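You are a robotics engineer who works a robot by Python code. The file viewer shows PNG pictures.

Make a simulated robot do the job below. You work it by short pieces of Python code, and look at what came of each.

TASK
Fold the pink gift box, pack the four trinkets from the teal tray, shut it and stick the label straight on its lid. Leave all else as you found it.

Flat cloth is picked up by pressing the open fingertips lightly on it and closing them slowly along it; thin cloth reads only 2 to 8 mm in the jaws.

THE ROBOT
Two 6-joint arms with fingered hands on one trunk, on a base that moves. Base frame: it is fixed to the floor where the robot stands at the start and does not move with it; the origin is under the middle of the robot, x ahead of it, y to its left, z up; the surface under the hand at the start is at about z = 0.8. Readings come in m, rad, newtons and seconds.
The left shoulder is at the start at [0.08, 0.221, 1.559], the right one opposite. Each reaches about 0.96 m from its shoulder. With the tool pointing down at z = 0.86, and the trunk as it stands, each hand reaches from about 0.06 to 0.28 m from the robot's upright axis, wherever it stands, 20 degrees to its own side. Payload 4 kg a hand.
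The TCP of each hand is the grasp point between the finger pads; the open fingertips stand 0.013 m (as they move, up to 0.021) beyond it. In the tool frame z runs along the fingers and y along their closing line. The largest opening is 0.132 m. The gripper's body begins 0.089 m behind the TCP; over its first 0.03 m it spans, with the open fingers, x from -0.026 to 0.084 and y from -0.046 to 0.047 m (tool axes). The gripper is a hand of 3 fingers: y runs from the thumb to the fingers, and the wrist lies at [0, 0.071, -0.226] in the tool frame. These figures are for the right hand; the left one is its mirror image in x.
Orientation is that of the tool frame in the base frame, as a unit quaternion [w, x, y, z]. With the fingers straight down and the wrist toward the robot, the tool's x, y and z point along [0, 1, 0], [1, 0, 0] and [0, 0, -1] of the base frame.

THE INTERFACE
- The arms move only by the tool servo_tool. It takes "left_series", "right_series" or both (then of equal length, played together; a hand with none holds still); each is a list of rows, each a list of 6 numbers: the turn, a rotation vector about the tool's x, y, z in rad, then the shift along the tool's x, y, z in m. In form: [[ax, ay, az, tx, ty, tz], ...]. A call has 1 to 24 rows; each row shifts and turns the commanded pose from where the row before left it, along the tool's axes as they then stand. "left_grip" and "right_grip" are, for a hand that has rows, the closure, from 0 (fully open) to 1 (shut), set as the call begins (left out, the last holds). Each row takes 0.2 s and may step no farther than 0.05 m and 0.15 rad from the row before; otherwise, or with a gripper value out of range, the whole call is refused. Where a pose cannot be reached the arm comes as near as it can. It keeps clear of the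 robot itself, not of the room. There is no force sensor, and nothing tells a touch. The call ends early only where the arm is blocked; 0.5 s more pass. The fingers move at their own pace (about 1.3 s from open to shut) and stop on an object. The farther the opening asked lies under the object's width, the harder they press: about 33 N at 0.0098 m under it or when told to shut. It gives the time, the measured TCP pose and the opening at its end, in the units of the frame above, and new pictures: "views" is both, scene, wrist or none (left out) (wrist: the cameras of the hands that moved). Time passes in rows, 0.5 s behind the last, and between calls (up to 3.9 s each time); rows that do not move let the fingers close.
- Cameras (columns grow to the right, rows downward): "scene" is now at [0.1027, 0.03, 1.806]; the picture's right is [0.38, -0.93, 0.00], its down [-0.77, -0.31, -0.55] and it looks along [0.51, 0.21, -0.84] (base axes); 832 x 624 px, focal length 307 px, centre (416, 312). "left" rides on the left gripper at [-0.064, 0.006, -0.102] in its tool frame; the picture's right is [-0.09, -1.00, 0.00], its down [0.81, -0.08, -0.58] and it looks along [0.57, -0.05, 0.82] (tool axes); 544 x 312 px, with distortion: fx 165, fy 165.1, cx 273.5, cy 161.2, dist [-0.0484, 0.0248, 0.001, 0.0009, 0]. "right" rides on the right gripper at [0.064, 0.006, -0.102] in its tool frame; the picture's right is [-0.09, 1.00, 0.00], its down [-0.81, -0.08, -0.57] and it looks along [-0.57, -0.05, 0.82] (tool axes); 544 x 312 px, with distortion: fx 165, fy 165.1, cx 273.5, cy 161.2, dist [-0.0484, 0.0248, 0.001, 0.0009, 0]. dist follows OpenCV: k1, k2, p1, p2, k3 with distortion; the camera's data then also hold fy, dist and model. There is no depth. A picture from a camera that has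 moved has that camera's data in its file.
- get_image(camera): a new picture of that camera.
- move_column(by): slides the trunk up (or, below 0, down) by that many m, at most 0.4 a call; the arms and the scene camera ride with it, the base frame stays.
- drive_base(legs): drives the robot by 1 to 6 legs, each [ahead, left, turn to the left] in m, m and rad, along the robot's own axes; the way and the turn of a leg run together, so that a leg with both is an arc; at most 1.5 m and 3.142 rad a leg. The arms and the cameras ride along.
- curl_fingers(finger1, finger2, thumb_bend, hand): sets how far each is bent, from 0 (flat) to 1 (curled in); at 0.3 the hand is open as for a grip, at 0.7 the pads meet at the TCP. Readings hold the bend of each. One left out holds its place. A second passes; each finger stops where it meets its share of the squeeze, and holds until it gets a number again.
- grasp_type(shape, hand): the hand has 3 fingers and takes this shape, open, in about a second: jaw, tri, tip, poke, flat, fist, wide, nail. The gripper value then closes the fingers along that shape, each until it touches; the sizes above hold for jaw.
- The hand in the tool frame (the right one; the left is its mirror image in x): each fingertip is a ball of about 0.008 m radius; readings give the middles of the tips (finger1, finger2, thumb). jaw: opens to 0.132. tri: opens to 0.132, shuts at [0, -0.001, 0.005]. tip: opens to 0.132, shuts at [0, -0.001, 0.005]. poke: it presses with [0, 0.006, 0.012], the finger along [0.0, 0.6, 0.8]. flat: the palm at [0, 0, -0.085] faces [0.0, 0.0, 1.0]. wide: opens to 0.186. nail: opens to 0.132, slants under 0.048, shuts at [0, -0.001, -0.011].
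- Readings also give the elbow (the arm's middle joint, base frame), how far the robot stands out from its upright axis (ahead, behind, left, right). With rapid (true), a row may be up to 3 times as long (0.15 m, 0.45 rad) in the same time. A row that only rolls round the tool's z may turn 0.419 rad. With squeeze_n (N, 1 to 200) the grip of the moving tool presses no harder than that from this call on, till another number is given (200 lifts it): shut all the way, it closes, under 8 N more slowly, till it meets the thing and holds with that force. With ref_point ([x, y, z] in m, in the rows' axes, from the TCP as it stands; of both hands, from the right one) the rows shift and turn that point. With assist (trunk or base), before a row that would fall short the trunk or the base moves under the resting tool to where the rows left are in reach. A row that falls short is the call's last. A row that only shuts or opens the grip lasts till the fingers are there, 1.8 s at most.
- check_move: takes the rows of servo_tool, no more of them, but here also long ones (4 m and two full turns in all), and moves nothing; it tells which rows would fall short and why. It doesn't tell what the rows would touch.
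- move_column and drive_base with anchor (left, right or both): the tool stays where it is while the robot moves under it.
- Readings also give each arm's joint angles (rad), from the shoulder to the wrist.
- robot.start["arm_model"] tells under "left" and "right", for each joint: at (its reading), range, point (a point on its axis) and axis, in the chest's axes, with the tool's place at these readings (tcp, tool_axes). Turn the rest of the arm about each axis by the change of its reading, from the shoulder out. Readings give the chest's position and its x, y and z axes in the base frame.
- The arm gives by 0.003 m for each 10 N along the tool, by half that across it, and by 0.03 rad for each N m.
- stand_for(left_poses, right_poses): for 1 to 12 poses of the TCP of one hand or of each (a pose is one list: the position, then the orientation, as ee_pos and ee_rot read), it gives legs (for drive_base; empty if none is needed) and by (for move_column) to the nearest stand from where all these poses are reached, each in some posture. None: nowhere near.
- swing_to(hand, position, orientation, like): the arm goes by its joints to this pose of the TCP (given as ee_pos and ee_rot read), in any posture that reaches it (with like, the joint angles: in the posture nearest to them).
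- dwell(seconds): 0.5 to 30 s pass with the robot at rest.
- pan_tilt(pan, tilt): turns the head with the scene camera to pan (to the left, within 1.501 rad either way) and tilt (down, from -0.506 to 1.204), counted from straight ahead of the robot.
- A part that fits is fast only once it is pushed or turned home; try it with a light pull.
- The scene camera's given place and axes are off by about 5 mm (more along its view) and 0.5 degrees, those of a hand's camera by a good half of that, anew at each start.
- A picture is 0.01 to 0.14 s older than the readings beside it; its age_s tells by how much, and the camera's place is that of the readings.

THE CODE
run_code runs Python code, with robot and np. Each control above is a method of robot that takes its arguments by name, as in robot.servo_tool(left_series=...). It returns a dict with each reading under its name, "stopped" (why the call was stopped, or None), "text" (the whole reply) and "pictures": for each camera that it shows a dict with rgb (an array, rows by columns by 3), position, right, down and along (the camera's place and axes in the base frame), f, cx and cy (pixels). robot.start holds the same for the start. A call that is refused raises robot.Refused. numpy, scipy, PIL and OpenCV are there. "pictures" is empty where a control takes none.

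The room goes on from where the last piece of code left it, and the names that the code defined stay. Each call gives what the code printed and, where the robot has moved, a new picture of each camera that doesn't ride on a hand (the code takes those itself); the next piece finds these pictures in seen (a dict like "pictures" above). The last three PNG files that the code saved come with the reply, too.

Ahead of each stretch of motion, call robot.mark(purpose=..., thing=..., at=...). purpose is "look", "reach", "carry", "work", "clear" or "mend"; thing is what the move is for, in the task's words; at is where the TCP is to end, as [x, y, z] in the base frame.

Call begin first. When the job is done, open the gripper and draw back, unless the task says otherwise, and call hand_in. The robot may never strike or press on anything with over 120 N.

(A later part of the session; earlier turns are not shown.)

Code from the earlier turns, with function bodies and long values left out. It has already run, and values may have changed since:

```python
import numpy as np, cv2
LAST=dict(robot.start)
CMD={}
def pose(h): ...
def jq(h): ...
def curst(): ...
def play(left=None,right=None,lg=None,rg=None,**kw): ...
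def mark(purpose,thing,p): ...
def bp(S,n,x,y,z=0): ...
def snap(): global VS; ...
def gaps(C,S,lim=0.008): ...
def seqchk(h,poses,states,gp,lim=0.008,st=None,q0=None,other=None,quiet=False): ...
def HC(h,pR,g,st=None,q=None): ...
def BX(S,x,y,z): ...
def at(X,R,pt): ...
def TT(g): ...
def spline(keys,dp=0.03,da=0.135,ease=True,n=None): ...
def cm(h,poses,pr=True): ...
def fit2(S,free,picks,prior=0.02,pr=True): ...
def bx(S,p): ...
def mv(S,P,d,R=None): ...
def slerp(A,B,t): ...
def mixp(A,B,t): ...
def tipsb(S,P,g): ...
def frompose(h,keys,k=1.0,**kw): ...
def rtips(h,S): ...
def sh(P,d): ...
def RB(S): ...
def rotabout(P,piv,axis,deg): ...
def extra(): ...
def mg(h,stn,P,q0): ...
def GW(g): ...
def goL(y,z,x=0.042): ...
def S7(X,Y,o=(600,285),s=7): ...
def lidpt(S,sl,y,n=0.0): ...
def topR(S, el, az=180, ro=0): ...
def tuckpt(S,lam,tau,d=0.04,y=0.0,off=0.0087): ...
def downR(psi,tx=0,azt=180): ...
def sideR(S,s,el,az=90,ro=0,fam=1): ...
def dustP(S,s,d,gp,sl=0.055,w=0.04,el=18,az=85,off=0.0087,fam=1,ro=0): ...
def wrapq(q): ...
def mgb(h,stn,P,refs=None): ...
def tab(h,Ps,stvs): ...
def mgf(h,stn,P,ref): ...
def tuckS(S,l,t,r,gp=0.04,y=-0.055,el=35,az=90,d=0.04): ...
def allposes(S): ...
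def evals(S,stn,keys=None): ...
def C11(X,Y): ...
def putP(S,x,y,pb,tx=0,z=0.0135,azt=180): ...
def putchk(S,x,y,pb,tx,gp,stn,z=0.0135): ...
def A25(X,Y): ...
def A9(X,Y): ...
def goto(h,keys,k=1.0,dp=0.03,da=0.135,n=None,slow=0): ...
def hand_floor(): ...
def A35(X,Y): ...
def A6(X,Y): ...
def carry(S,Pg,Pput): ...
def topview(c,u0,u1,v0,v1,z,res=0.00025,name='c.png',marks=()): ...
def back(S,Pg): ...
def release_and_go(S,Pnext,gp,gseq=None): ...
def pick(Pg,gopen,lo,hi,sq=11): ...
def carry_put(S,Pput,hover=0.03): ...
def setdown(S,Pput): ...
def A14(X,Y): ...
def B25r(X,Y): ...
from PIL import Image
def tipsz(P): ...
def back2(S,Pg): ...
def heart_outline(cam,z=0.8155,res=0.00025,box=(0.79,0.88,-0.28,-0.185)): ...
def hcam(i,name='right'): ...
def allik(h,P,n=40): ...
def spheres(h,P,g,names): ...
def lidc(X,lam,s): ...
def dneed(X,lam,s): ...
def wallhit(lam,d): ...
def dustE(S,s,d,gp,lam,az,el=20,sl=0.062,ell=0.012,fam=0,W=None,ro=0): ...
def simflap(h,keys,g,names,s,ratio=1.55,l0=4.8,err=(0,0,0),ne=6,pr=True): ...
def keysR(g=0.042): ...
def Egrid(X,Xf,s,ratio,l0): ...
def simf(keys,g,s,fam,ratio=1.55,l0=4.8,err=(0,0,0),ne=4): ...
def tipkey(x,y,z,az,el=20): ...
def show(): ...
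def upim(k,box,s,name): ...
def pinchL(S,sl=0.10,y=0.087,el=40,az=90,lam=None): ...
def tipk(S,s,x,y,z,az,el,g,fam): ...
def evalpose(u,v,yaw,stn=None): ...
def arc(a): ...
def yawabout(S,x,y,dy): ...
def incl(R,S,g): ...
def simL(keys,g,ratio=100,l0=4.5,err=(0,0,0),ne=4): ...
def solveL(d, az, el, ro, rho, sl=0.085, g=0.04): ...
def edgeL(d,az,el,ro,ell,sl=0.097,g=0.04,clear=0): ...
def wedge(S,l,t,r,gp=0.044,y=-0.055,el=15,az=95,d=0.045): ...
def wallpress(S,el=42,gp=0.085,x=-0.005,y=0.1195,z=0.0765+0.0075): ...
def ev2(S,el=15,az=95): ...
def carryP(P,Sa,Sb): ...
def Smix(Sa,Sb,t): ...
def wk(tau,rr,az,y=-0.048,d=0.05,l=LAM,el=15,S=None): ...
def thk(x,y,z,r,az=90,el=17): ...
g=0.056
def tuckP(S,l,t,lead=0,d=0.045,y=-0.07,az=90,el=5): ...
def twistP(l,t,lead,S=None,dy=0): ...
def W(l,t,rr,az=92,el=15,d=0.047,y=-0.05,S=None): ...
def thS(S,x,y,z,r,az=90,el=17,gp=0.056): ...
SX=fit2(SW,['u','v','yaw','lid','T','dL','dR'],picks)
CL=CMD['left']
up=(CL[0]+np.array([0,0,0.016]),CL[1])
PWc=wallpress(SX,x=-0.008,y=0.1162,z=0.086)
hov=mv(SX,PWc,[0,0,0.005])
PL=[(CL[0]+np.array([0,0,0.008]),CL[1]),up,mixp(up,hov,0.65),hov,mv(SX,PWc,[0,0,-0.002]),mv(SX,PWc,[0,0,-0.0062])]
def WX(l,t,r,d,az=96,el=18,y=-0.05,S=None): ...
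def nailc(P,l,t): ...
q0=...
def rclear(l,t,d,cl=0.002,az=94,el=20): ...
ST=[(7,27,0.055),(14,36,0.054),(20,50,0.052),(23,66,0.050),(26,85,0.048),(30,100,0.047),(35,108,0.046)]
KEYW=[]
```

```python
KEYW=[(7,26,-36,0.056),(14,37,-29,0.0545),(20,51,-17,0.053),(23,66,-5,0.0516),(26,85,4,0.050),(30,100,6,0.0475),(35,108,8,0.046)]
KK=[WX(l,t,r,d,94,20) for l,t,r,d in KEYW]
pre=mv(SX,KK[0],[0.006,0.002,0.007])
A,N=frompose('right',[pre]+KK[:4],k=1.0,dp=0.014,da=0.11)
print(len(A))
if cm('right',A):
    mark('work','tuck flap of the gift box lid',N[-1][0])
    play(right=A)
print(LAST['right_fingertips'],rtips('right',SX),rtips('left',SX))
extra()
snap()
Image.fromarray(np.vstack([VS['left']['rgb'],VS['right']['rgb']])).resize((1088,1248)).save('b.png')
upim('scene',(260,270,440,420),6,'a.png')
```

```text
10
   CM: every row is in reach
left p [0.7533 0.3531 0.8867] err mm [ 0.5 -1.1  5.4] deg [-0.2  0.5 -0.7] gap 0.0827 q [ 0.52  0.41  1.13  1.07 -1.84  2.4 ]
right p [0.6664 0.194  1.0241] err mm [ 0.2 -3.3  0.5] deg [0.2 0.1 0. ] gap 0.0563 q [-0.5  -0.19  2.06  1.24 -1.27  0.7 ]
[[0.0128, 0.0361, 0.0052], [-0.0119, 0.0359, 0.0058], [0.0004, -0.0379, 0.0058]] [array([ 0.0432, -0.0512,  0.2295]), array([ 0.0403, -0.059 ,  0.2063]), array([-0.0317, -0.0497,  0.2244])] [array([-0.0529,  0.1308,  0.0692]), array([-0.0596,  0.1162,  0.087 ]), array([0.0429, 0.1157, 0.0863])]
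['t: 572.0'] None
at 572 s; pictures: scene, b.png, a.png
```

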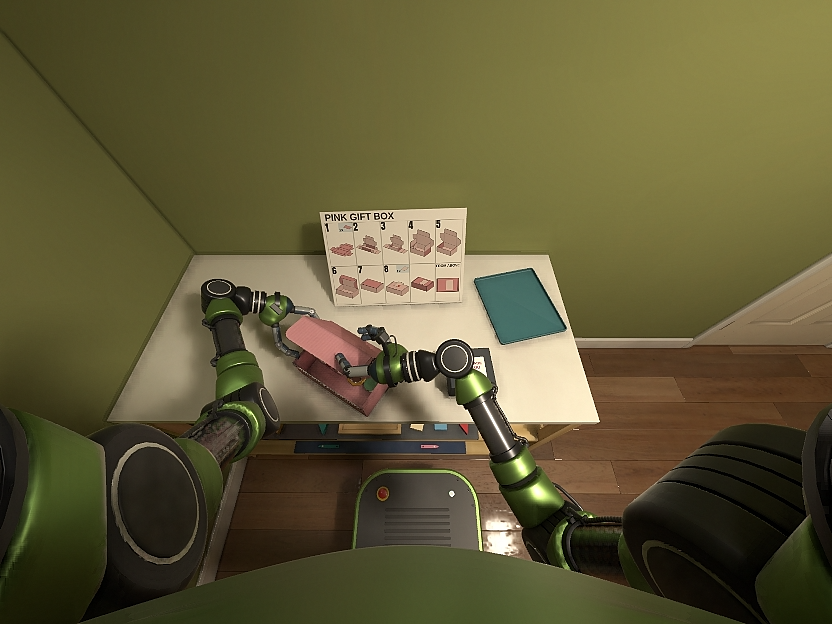

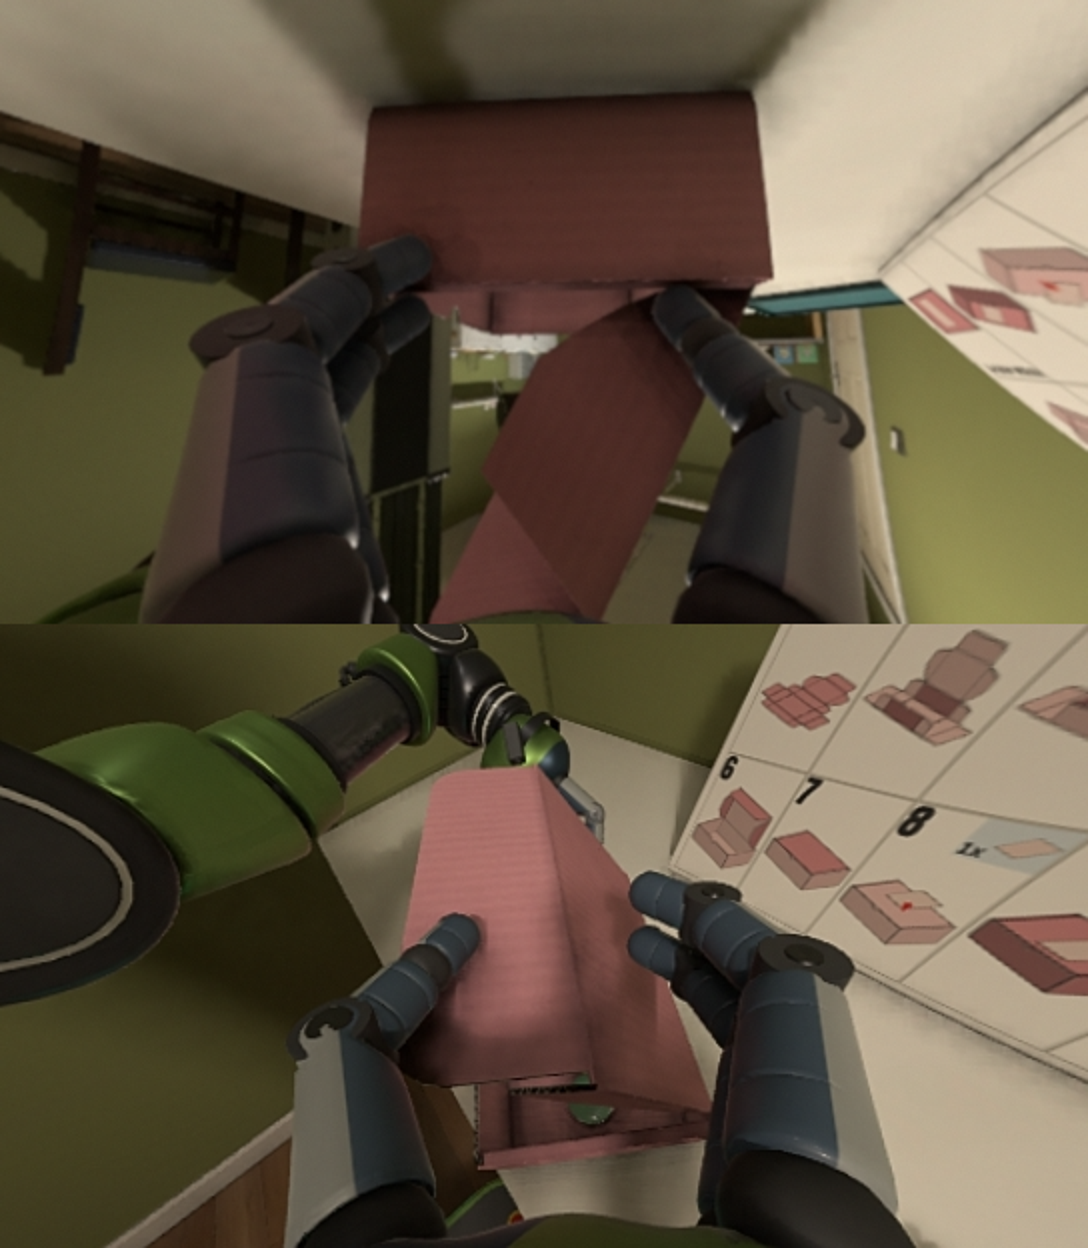

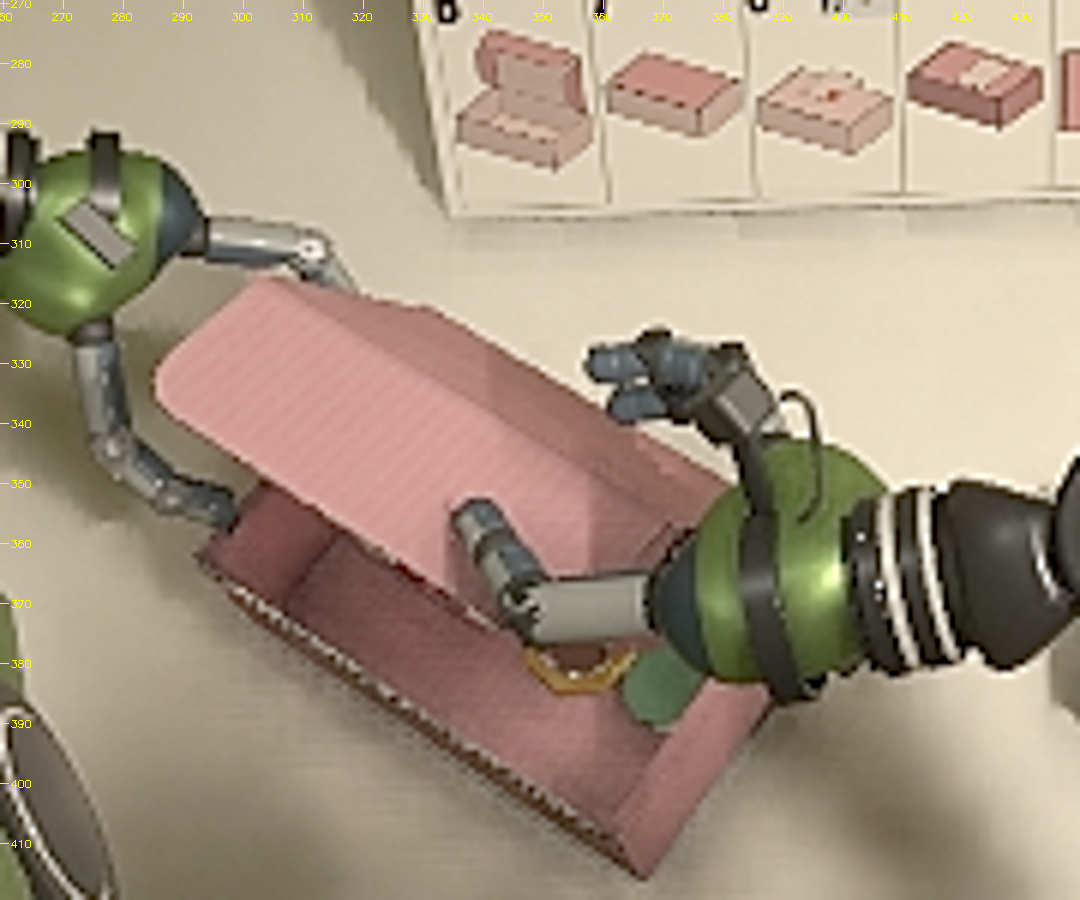

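```python
picks=[('right','lid',(0.3027,-0.1073),297,232),('right','lid',(0.3027,0.1073),269.5,72.5),
('right','T',('e',(0.3724,0.08),(0.3724,-0.08)),209,120),
('left','dL',(0.2717,0.1736),241.5,234),('left','dL',('e',(0.1542,0.1073),(0.2967,0.1073)),325,250),
('left','T',('e',(0.3724,0.08),(0.3724,-0.08)),232,277),
('scene','F',(-0.1527,0.1151),292.3,362.3),('scene','F',(-0.1527,-0.1151),361.7,410.5),('scene','T',(0.3027,0.1027),302,315.5),('scene','T',('e',(0.3724,0.08),(0.3724,-0.08)),310,354)]
SY=fit2(dict(SX,lid=23,T=66),['u','v','yaw','lid','T','dL'],picks)
def dth(S):
    t=rtips('right',S)[2];a=bx(S,bp(S,'T',0.3027,0));b=bx(S,bp(S,'T',0.3724,0));e=(b-a)/np.linalg.norm(b-a);n=np.array([e[2],0,-e[0]])
    return round(float((t-a)@e),4),round(float((t-a)@n),4)
print(dth(SY))
```

```text
{'u': 0.6921, 'v': 0.244, 'yaw': -32.447, 'lid': 27.7983, 'T': 53.7043, 'dL': 99.8085} res [-0.2  0.3 -1.9 -2.7 -0.3 -0.4 -0.6  1.   0.6  1.2  1.3 -0.3 -1.1  2.5  0.6  0.9]
(0.0431, 0.009)
at 572 s; pictures: none, as the robot has not moved
```

```python
SX.update(u=0.6925,v=0.245,yaw=-32.5)
def WY(l,t,r,d,az=94,el=20,y=-0.05):
    S_=dict(SX,lid=l,T=t);a=bp(S_,'T',0.3027,y);b=bp(S_,'T',0.3724,y);e=(b-a)/np.linalg.norm(b-a);n=np.cross(RB(SX)[:,1],e)
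    X=a+d*e+0.0088*n
    return rotabout(at(X,sideR(SX,-1,el,az,0,0),TT(g)),X,RB(SX)[:,1],-r)
print(tipsb(SX,WY(27.8,53.7,-5,0.0431),g))
def rclear2(l,t,d,cl):
    r=l-55.
    while True:
        G=gaps(HC('right',WY(l,t,r,d),g,q=jq('right')),dict(SX,lid=l,T=t),0.02)
        if min([v for k,v in G.items() if k[0].startswith('f') and k[1] in('lid','T')]+[1])>=cl: return r
        r+=1
KEYY=[]
for l,t,d,cl in [(28.5,68,0.043,0.006),(30,85,0.042,0.004),(33,100,0.041,0.001),(38,109,0.040,-0.001),(50,109,0.040,-0.001),(62,109,0.040,-0.001),(70,107,0.040,-0.001)]:
    r=rclear2(l,t,d,cl);P=WY(l,t,r,d);KEYY.append((l,t,r,d))
    m,q_=mg('right',curst(),P,jq('right'))
    S_=dict(SX,lid=l,T=t)
    G=gaps(HC('right',P,g,q=q_),S_,0.01);GL=gaps(HC('left',pose('left'),0.085),S_,0.004)
    print(l,t,r,d,'m %.2f'%m,{k[0]+'-'+k[1]:round(float(v)*1000,1) for k,v in G.items()},tipsb(SX,P,g)[2],'tip',np.round(bx(SX,bp(S_,'T',0.3724,0)),4),'L',{k[0]+'-'+k[1]:round(float(v)*1000,1) for k,v in GL.items() if k[1] in('lid','dL','T')})
```

```text
[array([ 0.0415, -0.0501,  0.2287]), array([ 0.0389, -0.0582,  0.2063]), array([-0.0324, -0.05  ,  0.2242])]
28.5 68 -5.5 0.043 m 0.55 {'f22-lid': 6.6, 'th1-T': 6.0, 'th2-T': -2.7} [-0.0365 -0.05    0.2121] tip [-0.0621  0.      0.2006] L {'th2-dL': 2.1}
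30 85 -1.0 0.042 m 0.56 {'f22-lid': 4.6, 'th1-T': 8.1, 'th2-T': -3.0} [-0.0381 -0.05    0.1966] tip [-0.0597 -0.      0.1771] L {'th2-dL': 1.9}
33 100 -1.0 0.041 m 0.60 {'f22-lid': 1.2, 'th1-T': 9.7, 'th2-T': -3.2} [-0.0392 -0.05    0.1807] tip [-0.0544  0.      0.1548] L {'th2-dL': 1.6}
38 109 1.0 0.04 m 0.63 {'f22-lid': -0.2, 'th2-T': -3.3} [-0.0432 -0.05    0.1659] tip [-0.0522  0.      0.1363] L {'th2-dL': 1.1}
50 109 13.0 0.04 m 0.63 {'f22-lid': -0.2, 'th2-T': -3.3} [-0.0594 -0.05    0.1387] tip [-0.0621  0.      0.1079] L {'th2-dL': -0.3}
62 109 25.0 0.04 m 0.66 {'f22-lid': -0.2, 'th2-T': -3.3} [-0.0697 -0.05    0.1088] tip [-0.0659  0.      0.0781] L {'th2-lid': 2.6, 'th2-dL': -1.8}
70 107 33.0 0.04 m 0.69 {'f22-lid': -0.4, 'th1-F': 4.6, 'th2-F': 5.1, 'th2-T': -3.3} [-0.0743 -0.05    0.0883] tip [-0.0674 -0.      0.0581] L {'th2-lid': 0.1, 'th2-dL': -2.9}
at 572 s; pictures: none, as the robot has not moved
```

```python
KK=[WY(*k) for k in KEYY]
A,N=frompose('right',KK[:4],k=0.9,dp=0.012,da=0.11)
print(len(A))
if cm('right',A):
    mark('work','tuck flap of the gift box lid',N[-1][0])
    play(right=A)
print(LAST['right_fingertips'],rtips('right',SX),rtips('left',SX))
extra()
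snap()
Image.fromarray(np.vstack([VS['left']['rgb'],VS['right']['rgb']])).resize((1088,1248)).save('b.png')
upim('scene',(260,290,440,440),6,'a.png')
```

```text
6
   CM: every row is in reach
left p [0.7528 0.3534 0.8864] err mm [-0.  -0.8  5.1] deg [-0.4  0.4 -0.6] gap 0.0834 q [ 0.52  0.41  1.14  1.07 -1.84  2.4 ]
right p [0.6561 0.2003 0.9711] err mm [-0.5 -3.7  2.2] deg [0.2 0.1 0.1] gap 0.0545 q [-0.56 -0.22  1.96  1.2  -1.18  0.52]
[[0.0128, 0.0361, 0.0052], [-0.0119, 0.0359, 0.0058], [0.0002, -0.0359, 0.0038]] [array([ 0.0298, -0.0505,  0.1804]), array([ 0.0294, -0.0583,  0.1569]), array([-0.0422, -0.0513,  0.168 ])] [array([-0.0544,  0.1314,  0.0683]), array([-0.0585,  0.1171,  0.0861]), array([0.0434, 0.1158, 0.0861])]
['t: 573.6'] None
at 574 s; pictures: scene, b.png, a.png
```

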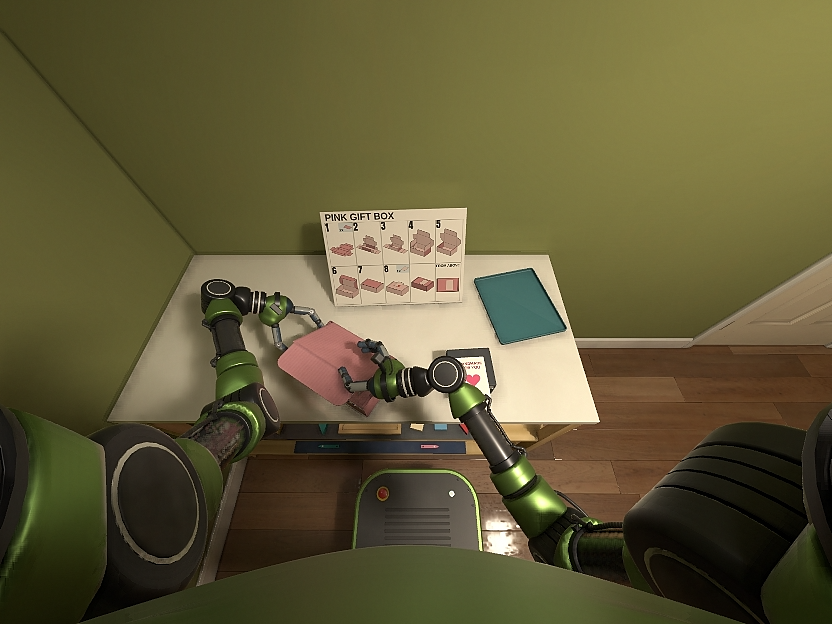

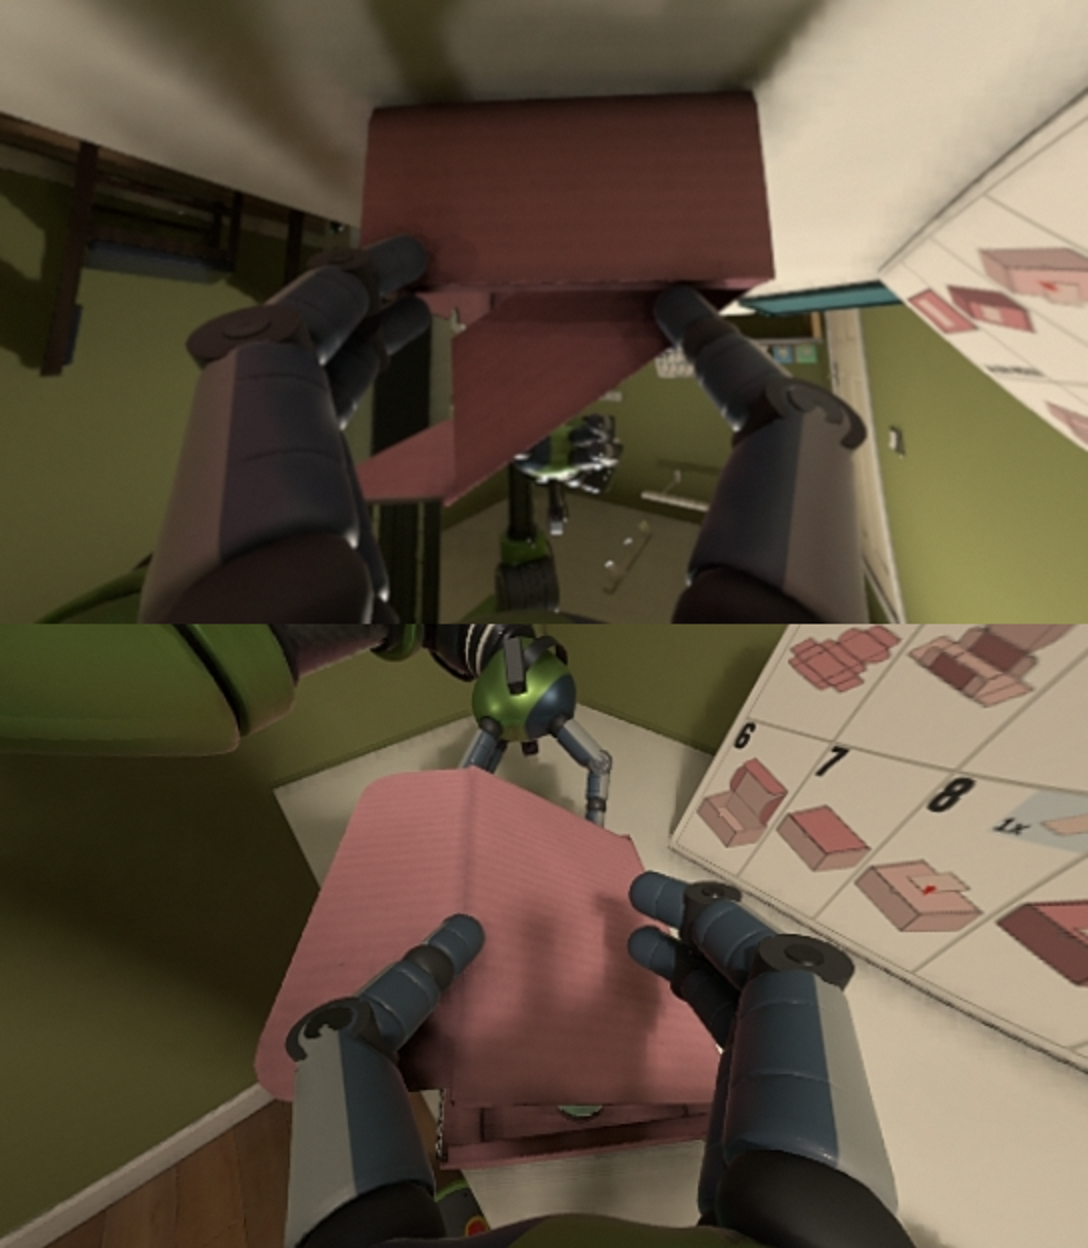

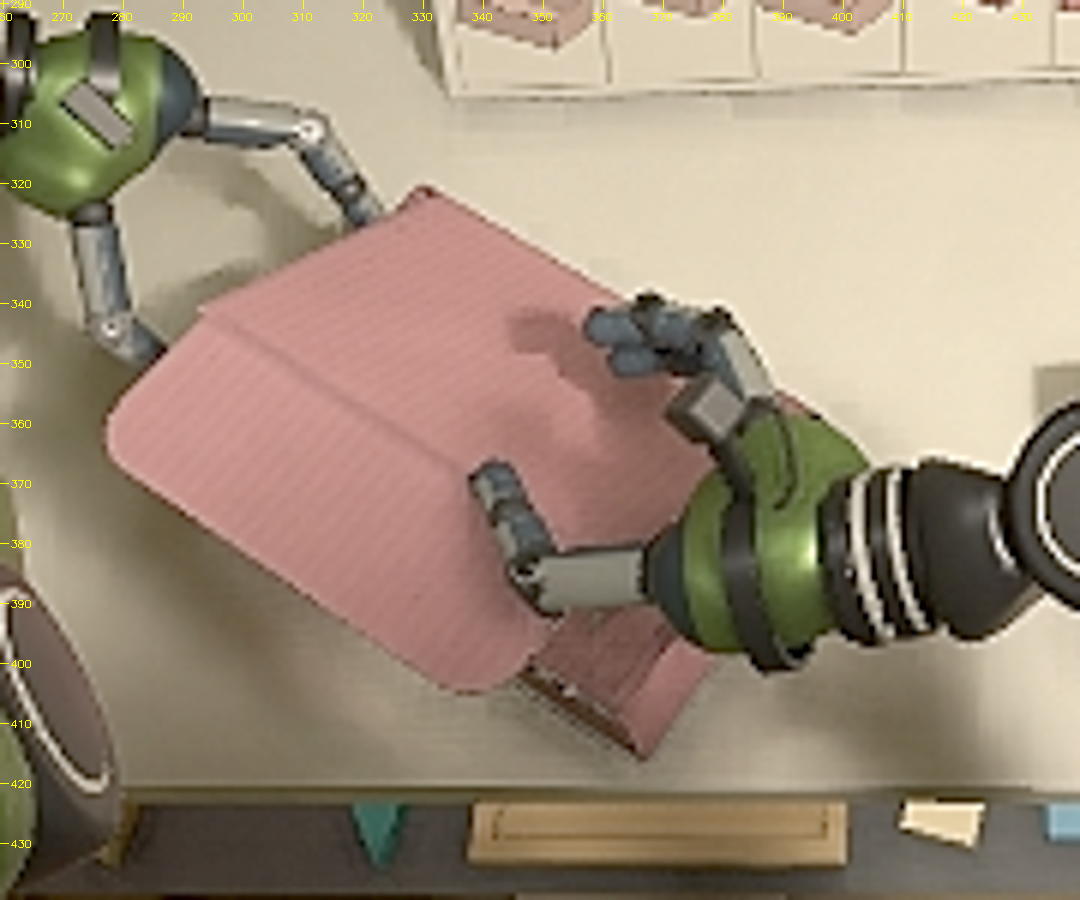

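```python
picks=[('right','lid',(0.3027,-0.1073),225,240),('right','lid',(0.3027,0.1073),237,71.5),
('right','T',('e',(0.3724,0.08),(0.3724,-0.08)),155,145),
('left','dL',(0.2717,0.1736),226,169),('left','dL',(0.2967,0.1073),227,246),('left','dL',('e',(0.1542,0.1073),(0.2967,0.1073)),290,206),
('scene','F',(-0.1527,-0.1151),361.7,410.5),('scene','lid',(0.3027,0.1073),292.7,340.7),('scene','T',('e',(0.3724,0.08),(0.3724,-0.08)),305,385.5),
('left','base',(-0.0772,0.12,-0.001),185.5,53.5),('left','base',(0.0772,0.12,-0.001),376,45.5),('left','base',(0.0772,0.12,0.076),387,138.5)]
SY=fit2(dict(SX,lid=53,T=32),['u','v','yaw','lid','T','dL'],picks)
print(dth(SY))
oth=HC('left',pose('left'),0.085)
for be in (40,55,70):
  q0=jq('right')
  for l,t,ld in [(22,28,0),(16,55,-3),(8,80,-8),(0,108,-15),(-10,108,-10)]:
    P=tuckP(SX,l,t,ld,d=0.053,y=-0.045,el=be);m,q_=mg('right',curst(),P,q0);q0=q_
    G=gaps(HC('right',P,0.003,q=q_),dict(SX,lid=l,T=t),0.015)
    print(be,l,t,'m %.2f'%m,np.round(q_,2),{k[0]+'-'+k[1]:round(float(v)*1000,1) for k,v in G.items() if k[1]!='T'})
```

```text
{'u': 0.6928, 'v': 0.2452, 'yaw': -32.0112, 'lid': 55.997, 'T': 32.5701, 'dL': 115.9097} res [-0.2 -1.6 -2.  -2.1  0.   0.6 -0.8  2.8 -0.6 -2.5 -0.3 -1.6  0.6  0.5  0.5  1.6 -0.7 -0.3 -1.1 -2.4  0.1]
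(-0.0031, 0.0079)
40 22 28 m 0.33 [-1.02 -0.04  2.24  0.03 -1.58  0.95] {}
40 16 55 m 0.41 [-1.13 -0.08  2.15 -0.29 -1.46  0.89] {}
40 8 80 m 0.49 [-1.15 -0.11  2.07 -0.48 -1.36  0.85] {}
40 0 108 m 0.61 [-1.13 -0.14  1.96 -0.69 -1.21  0.85] {'th0-dR': 10.0, 'th1-dR': 8.4}
40 -10 108 m 0.55 [-1.04 -0.14  2.01 -0.55 -1.21  0.76] {'th0-dR': 6.5, 'th1-dR': 6.0}
55 22 28 m 0.19 [-1.1   0.12  2.14 -0.11 -1.81  1.17] {}
55 16 55 m 0.32 [-1.22  0.06  2.04 -0.44 -1.69  1.12] {}
55 8 80 m 0.43 [-1.24  0.03  1.95 -0.63 -1.58  1.1 ] {}
55 0 108 m 0.57 [-1.23 -0.01  1.81 -0.84 -1.43  1.12] {}
55 -10 108 m 0.57 [-1.15 -0.01  1.89 -0.73 -1.43  1.04] {}
70 22 28 m -0.00 [-1.14  0.27  1.99 -0.19 -2.01  1.35] {}
70 16 55 m 0.13 [-1.25  0.22  1.88 -0.52 -1.88  1.3 ] {}
70 8 80 m 0.24 [-1.27  0.18  1.77 -0.71 -1.77  1.3 ] {}
70 0 108 m 0.38 [-1.26  0.14  1.63 -0.92 -1.63  1.34] {}
70 -10 108 m 0.38 [-1.19  0.14  1.71 -0.82 -1.63  1.26] {}
at 574 s; pictures: none, as the robot has not moved
```

```python
SX.update(u=0.6927,v=0.2451,yaw=-32.3)
BE=45
HOV=tuckP(SX,24,30,2,d=0.094,y=-0.083,el=BE)
print(tipsb(SX,HOV,0.075))
pR=(pose('right')[0],CMD['right'][1])
def viaT(x,y,z,f): return at(BX(SX,x,y,z),slerp(pR[1],HOV[1],f),TT(0.075))
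K=[viaT(-0.060,-0.056,0.203,0.33),viaT(-0.080,-0.068,0.230,0.7),HOV]
A,N=frompose('right',K,k=0.9,dp=0.02,da=0.135)
for P in N: print([list(map(float,t)) for t in tipsb(SX,P,0.075)])
seqchk('right',N,dict(SX,lid=24,T=30),0.075,lim=0.008,other=oth)
cm('right',A)
```

```text
[array([-0.0414, -0.0745,  0.3121]), array([-0.0273, -0.0915,  0.3026]), array([-0.0864, -0.0837,  0.2315])]
[[0.0371, -0.0529, 0.1942], [0.0382, -0.0617, 0.1719], [-0.0539, -0.0507, 0.176]]
[[0.0322, -0.055, 0.2177], [0.0355, -0.065, 0.1962], [-0.0562, -0.0524, 0.1897]]
[[0.0251, -0.0578, 0.2407], [0.0306, -0.069, 0.2202], [-0.0594, -0.0554, 0.2025]]
[[0.0149, -0.0604, 0.262], [0.0226, -0.0728, 0.2429], [-0.0645, -0.0588, 0.2142]]
[[0.0009, -0.0626, 0.2816], [0.0104, -0.0761, 0.2642], [-0.0725, -0.0624, 0.2249]]
[[-0.0131, -0.0654, 0.2961], [-0.002, -0.0801, 0.2807], [-0.0794, -0.0672, 0.2312]]
[[-0.0249, -0.069, 0.3046], [-0.0123, -0.0846, 0.2914], [-0.0832, -0.0733, 0.2326]]
[[-0.0361, -0.0725, 0.3106], [-0.0225, -0.0891, 0.2998], [-0.0857, -0.08, 0.2325]]
[[-0.0414, -0.0745, 0.3121], [-0.0273, -0.0915, 0.3026], [-0.0864, -0.0837, 0.2315]]
right 9 rows; ikerr 0.0000 margin [0.63 0.94 0.22 1.77 0.29 1.9 ] max step 0.19 other (np.float64(0.038), 'cam', 'upper', 8) q end [-1.24 -0.05  2.32 -0.21 -1.72  1.1 ]
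    ('f10', 'lid') rows 0-0 min 5.8 mm at 0
    ('f11', 'lid') rows 0-0 min 7.2 mm at 0
    ('f12', 'lid') rows 0-1 min -0.9 mm at 0
    ('f20', 'lid') rows 0-0 min 3.7 mm at 0
    ('f20', 'dR') rows 0-0 min 5.4 mm at 0
    ('f21', 'lid') rows 0-1 min -0.7 mm at 0
    ('f21', 'dR') rows 0-0 min 5.6 mm at 0
    ('f22', 'lid') rows 0-2 min -8.0 mm at 0
    ('f12', 'T') rows 1-1 min 4.7 mm at 1
    ('f22', 'T') rows 2-2 min 4.0 mm at 2
   CM: every row is in reach
at 574 s; pictures: scene
```

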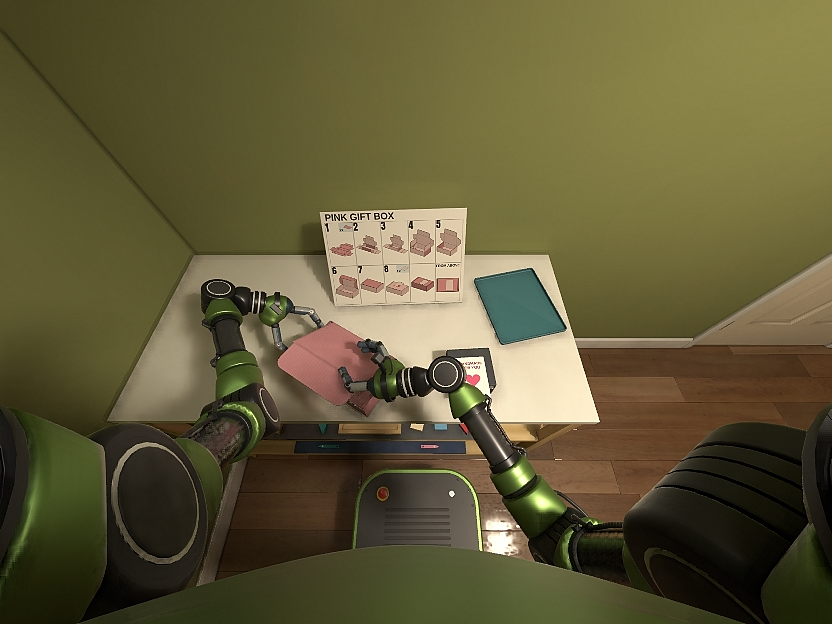

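```python
BE=38
HOV=tuckP(SX,24,30,2,d=0.092,y=-0.086,el=BE)
K=[viaT(-0.060,-0.056,0.203,0.33),viaT(-0.080,-0.068,0.230,0.7),HOV]
A,N=frompose('right',K,k=0.9,dp=0.02,da=0.135)
seqchk('right',N[3:],dict(SX,lid=24,T=30),0.075,lim=0.008,other=oth)
if cm('right',A):
    mark('mend','tuck flap of the gift box lid',N[-1][0])
    play(right=A,rg=GW(0.075))
print(rtips('right',SX),rtips('left',SX))
extra()
snap()
Image.fromarray(np.vstack([VS['left']['rgb'],VS['right']['rgb']])).resize((1088,1248)).save('b.png')
upim('scene',(260,290,440,440),6,'a.png')
```

```text
right 6 rows; ikerr 0.0001 margin [0.68 0.95 0.2  2.26 0.42 2.  ] max step 0.18 other (np.float64(0.054), 'cam', 'upper', 5) q end [-1.19 -0.14  2.36 -0.14 -1.59  1.  ]
   CM: every row is in reach
left p [0.7532 0.3538 0.8864] err mm [ 0.4 -0.4  5.1] deg [-0.4  0.4 -0.6] gap 0.0833 q [ 0.52  0.41  1.14  1.07 -1.84  2.4 ]
right p [0.5944 0.2026 1.0707] err mm [ 0.6 -2.3  1. ] deg [ 0.1 -0.1  0. ] gap 0.0753 q [-1.2  -0.15  2.37 -0.15 -1.58  1.01]
[array([-0.0407, -0.0773,  0.3095]), array([-0.024 , -0.0913,  0.3003]), array([-0.085 , -0.0851,  0.2293])] [array([-0.0539,  0.1319,  0.0683]), array([-0.0581,  0.1177,  0.0861]), array([0.0438, 0.1161, 0.0861])]
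['t: 575.9'] None
at 576 s; pictures: scene, b.png, a.png
```

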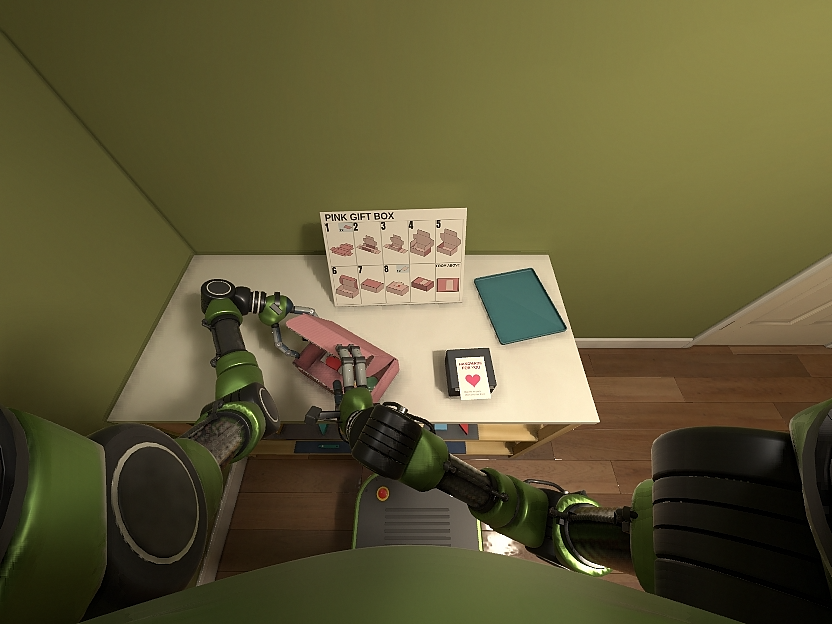

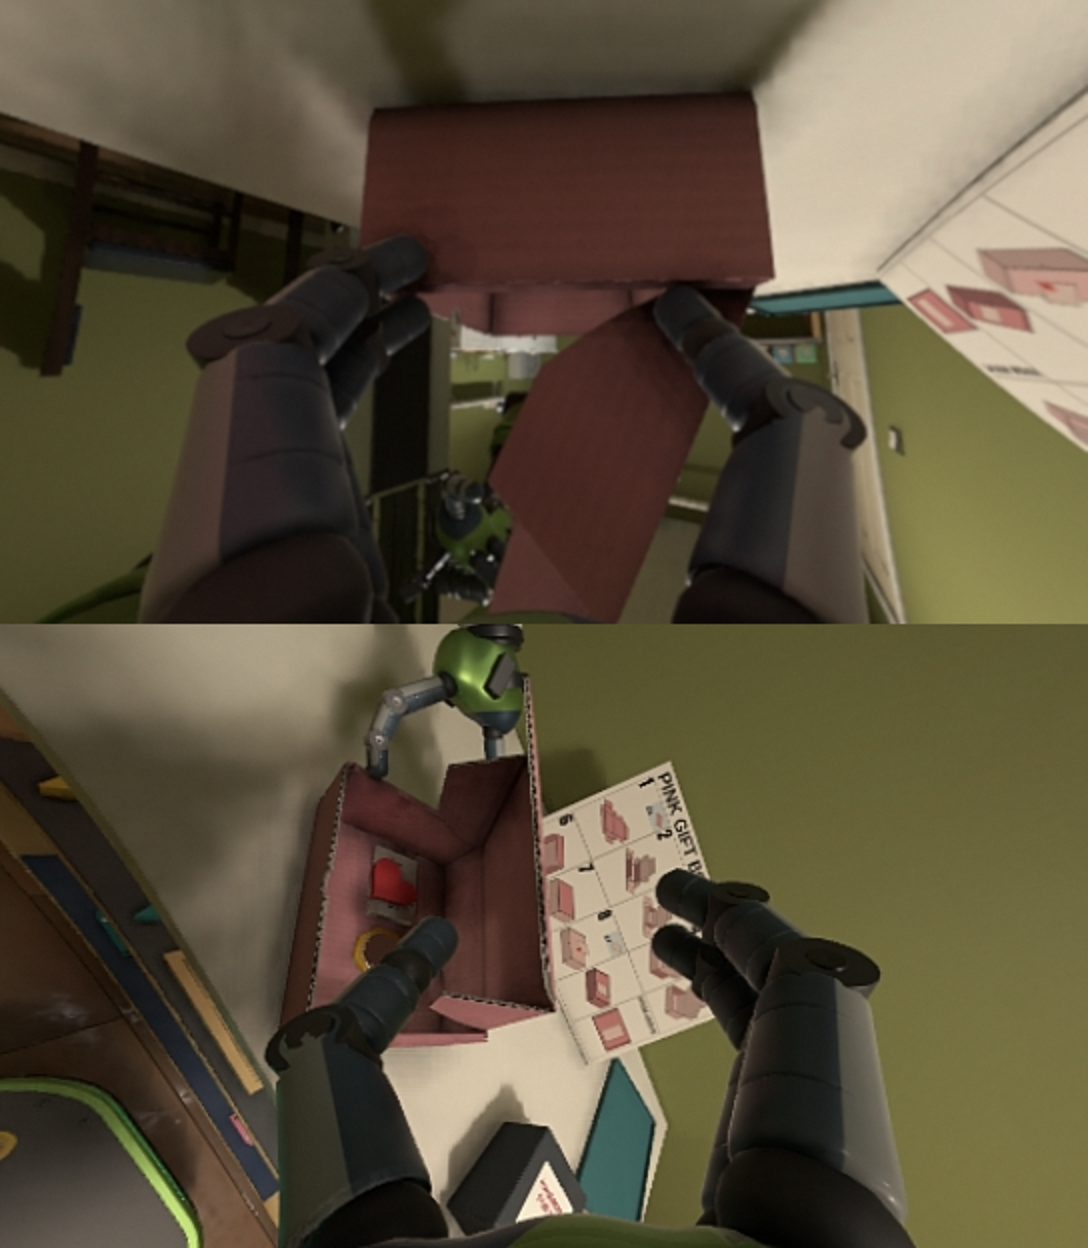

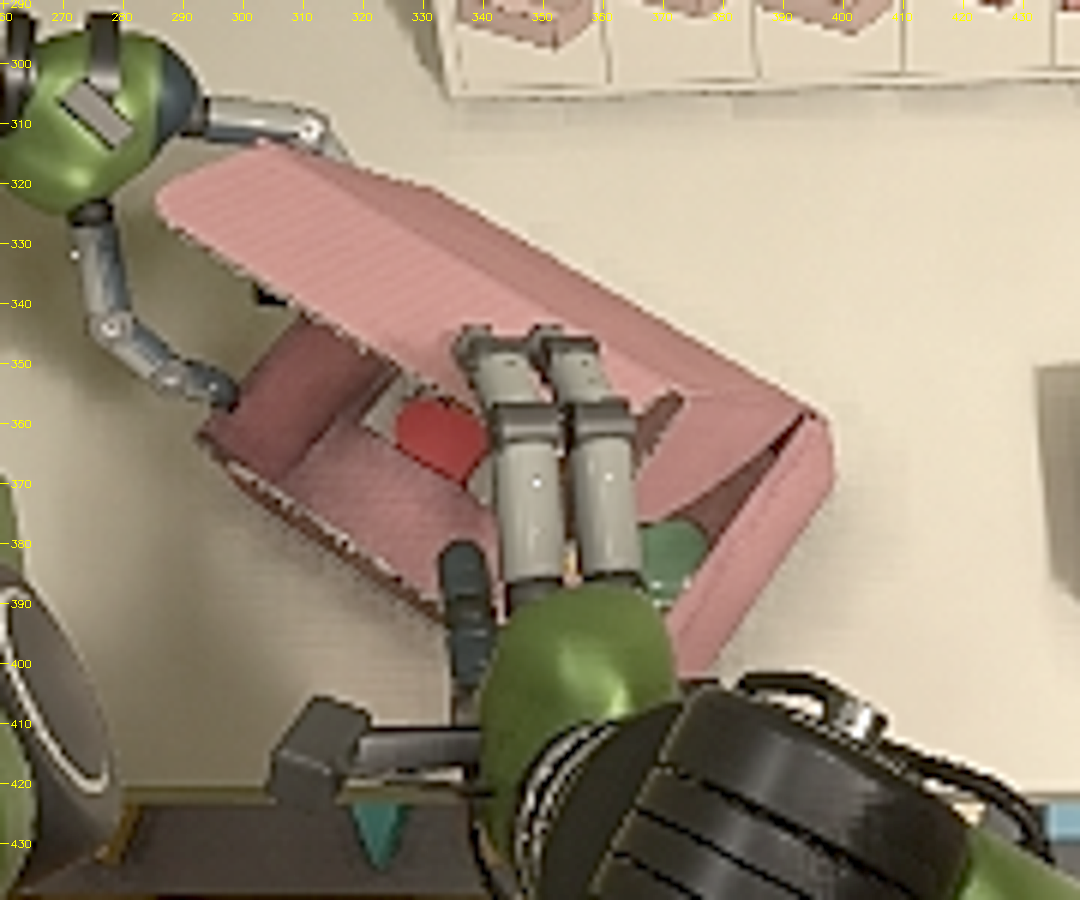

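```python
picks=[('right','lid',(0.3027,-0.1073),277,193),('right','lid',(0.3027,0.1073),262,65),
('right','T',('e',(0.3724,0.08),(0.3724,-0.08)),268,90),('right','T',('e',(0.3724,0.08),(0.3724,-0.08)),272,150),('right','dR',(0.2717,-0.1736),218,187),('right','dL',(0.2717,0.1736),224.5,70),
('right','F',(-0.1527,0.1151),173,70),
('left','dL',(0.2717,0.1736),244,241),('left','dL',('e',(0.1542,0.1073),(0.2967,0.1073)),335,245),
('left','T',('e',(0.3724,0.08),(0.3724,-0.08)),249,285),
('scene','lid',(0.3027,0.1073),303,312.7),('scene','lid',(0.3027,-0.1073),373,355),('scene','T',('e',(0.3724,0.08),(0.3724,-0.08)),310,342),
('left','base',(-0.0772,0.12,-0.001),185.5,53.5),('left','base',(0.0772,0.12,-0.001),376,45.5),('left','base',(0.0772,0.12,0.076),387,138.5)]
SY=fit2(dict(SX,lid=24,T=30),['u','v','yaw','lid','T','dL','dR'],picks)
def pinF(l,t,lead,d=0.05,y=-0.05,S=None,be=None,pt=(0,-0.0005,0.005)):
    S=S or SY;S_=dict(S,lid=l,T=t);a=bp(S_,'T',0.3027,y);b=bp(S_,'T',0.3724,y);e=(b-a)/np.linalg.norm(b-a)
    X=a+d*e
    return rotabout(at(X,sideR(S,-1,be or BE,90,0,0),pt),X,RB(S)[:,1],-(l+t-0.5+lead))
PIN=pinF(SY['lid'],SY['T'],0)
print(tipsb(SY,PIN,0.003), PIN[1].T@(PIN[0]-pose('right')[0]))
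KC=[(19,52,0),(12,76,-3),(5,96,-8),(2,110,-12)]
N=spline([PIN]+[pinF(*k) for k in KC],dp=0.012,da=0.1)
seqchk('right',N,dict(SY,lid=2,T=110),0.003,lim=-1,other=oth)
for k in KC:
    P=pinF(*k);print(k,np.round(bx(SY,P[0]),3),{kk[0]+'-'+kk[1]:round(float(v)*1000,1) for kk,v in gaps(HC('right',P,0.003),dict(SY,lid=k[0],T=k[1]),0.015).items() if kk[1]!='T'})
cm('right',[PIN]+N)
```

```text
{'u': 0.693, 'v': 0.2462, 'yaw': -32.5613, 'lid': 25.9214, 'T': 29.74, 'dL': 99.2999, 'dR': 99.5818} res [-0.2 -0.3  6.1 -3.4 -0.4 -0.7  0.9  0.2 -0.5 -1.6  0.7 -0.8  0.  -2.5 -1.3 -1.3  0.4  0.4  0.9  0.7  1.1  1.6 -1.8  0.3 -0.7 -1.8  0.2]
[array([-0.0298, -0.0426,  0.2531]), array([-0.0143, -0.0574,  0.2423]), array([-0.034 , -0.0508,  0.2316])] [-0.0095 -0.0057  0.0529]
right 10 rows; ikerr 0.0001 margin [0.69 0.98 0.35 2.08 0.53 2.09] max step 0.09 other (np.float64(0.038), 'cam', 'elbow', 2) q end [-1.14 -0.17  1.92 -0.78 -1.14  0.84]
(19, 52, 0) [-0.02  -0.054  0.236] {}
(12, 76, -3) [-0.005 -0.054  0.225] {}
(5, 96, -8) [ 0.014 -0.054  0.216] {'th0-dR': 8.8, 'th1-dR': 7.7}
(2, 110, -12) [ 0.024 -0.054  0.207] {'th0-dR': -1.2, 'th1-dR': -0.0}
   CM: every row is in reach
at 576 s; pictures: scene
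```

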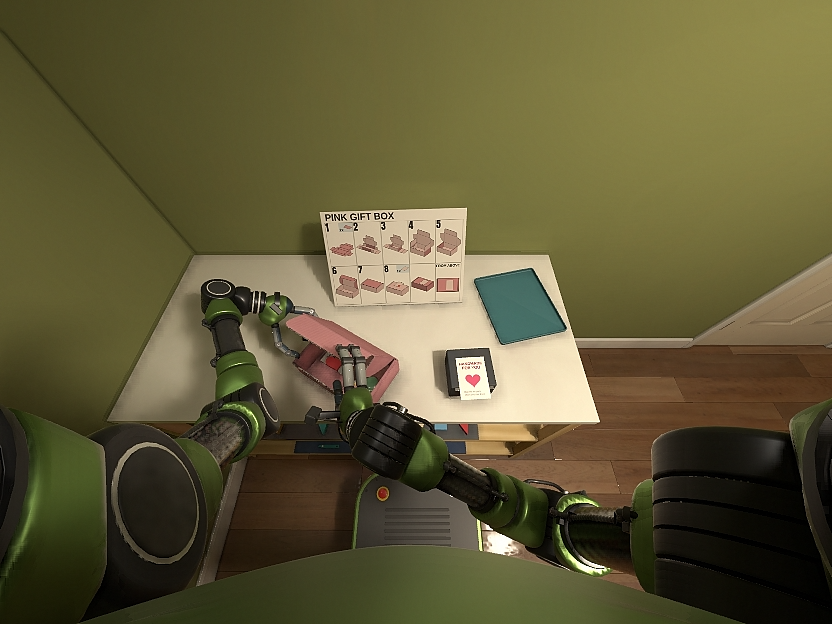

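```python
DP,YP=0.053,-0.041
PIN=pinF(SY['lid'],SY['T'],0,DP,YP)
KC=[(19,52,0),(12,76,-4),(5,96,-10),(2,109,-15)]
N=spline([PIN]+[pinF(*k,DP,YP) for k in KC],dp=0.012,da=0.1)
seqchk('right',N,dict(SY,lid=2,T=110),0.003,lim=-1,other=oth)
for k in KC[2:]:
    P=pinF(*k,DP,YP);print(k,{kk[0]+'-'+kk[1]:round(float(v)*1000,1) for kk,v in gaps(HC('right',P,0.003),dict(SY,lid=k[0],T=k[1]),0.015).items() if kk[1]!='T'})
mid=sh(PIN,-0.03*PIN[1][:,2])
A,NN=frompose('right',[mid,PIN],k=1.0,dp=0.022)
if cm('right',A+N):
    mark('reach','tuck flap of the gift box lid',PIN[0])
    play(right=A,rg=GW(0.03))
    play(right=[CMD['right']],rg=1.0,squeeze_n=60)
print(LAST['right_fingertips'],rtips('right',SY))
extra()
snap()
Image.fromarray(np.vstack([VS['left']['rgb'],VS['right']['rgb']])).resize((1088,1248)).save('b.png')
```

```text
right 9 rows; ikerr 0.0001 margin [0.69 1.01 0.38 2.15 0.53 2.09] max step 0.09 other (np.float64(0.03), 'cam', 'elbow', 2) q end [-1.13 -0.15  1.93 -0.71 -1.17  0.83]
(5, 96, -10) {}
(2, 109, -15) {'th0-dR': 8.7, 'th1-dR': 10.2}
   CM: every row is in reach
left p [0.7533 0.3538 0.8864] err mm [ 0.5 -0.3  5.1] deg [-0.4  0.4 -0.6] gap 0.0833 q [ 0.52  0.41  1.14  1.07 -1.83  2.4 ]
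right p [0.6419 0.2249 1.0439] err mm [ 1.1 -3.1 -0. ] deg [ 0.1 -0.2 -0.3] gap 0.0285 q [-1.09 -0.07  2.21 -0.07 -1.49  0.94]
left p [0.7533 0.3537 0.8864] err mm [ 0.4 -0.5  5.1] deg [-0.4  0.4 -0.6] gap 0.0833 q [ 0.52  0.41  1.14  1.07 -1.84  2.4 ]
right p [0.6418 0.2261 1.044 ] err mm [ 1.  -1.9  0.1] deg [ 0.2 -0.1 -0.2] gap 0.0 q [-1.09 -0.07  2.21 -0.07 -1.49  0.94]
[[0.0123, 0.0062, 0.0041], [-0.0125, 0.0059, 0.0049], [-0.0005, -0.0065, 0.003]] [array([-0.0347, -0.0336,  0.2517]), array([-0.0184, -0.0483,  0.24  ]), array([-0.0342, -0.0423,  0.2359])]
['t: 579.2'] None
at 579 s; pictures: scene, b.png
```

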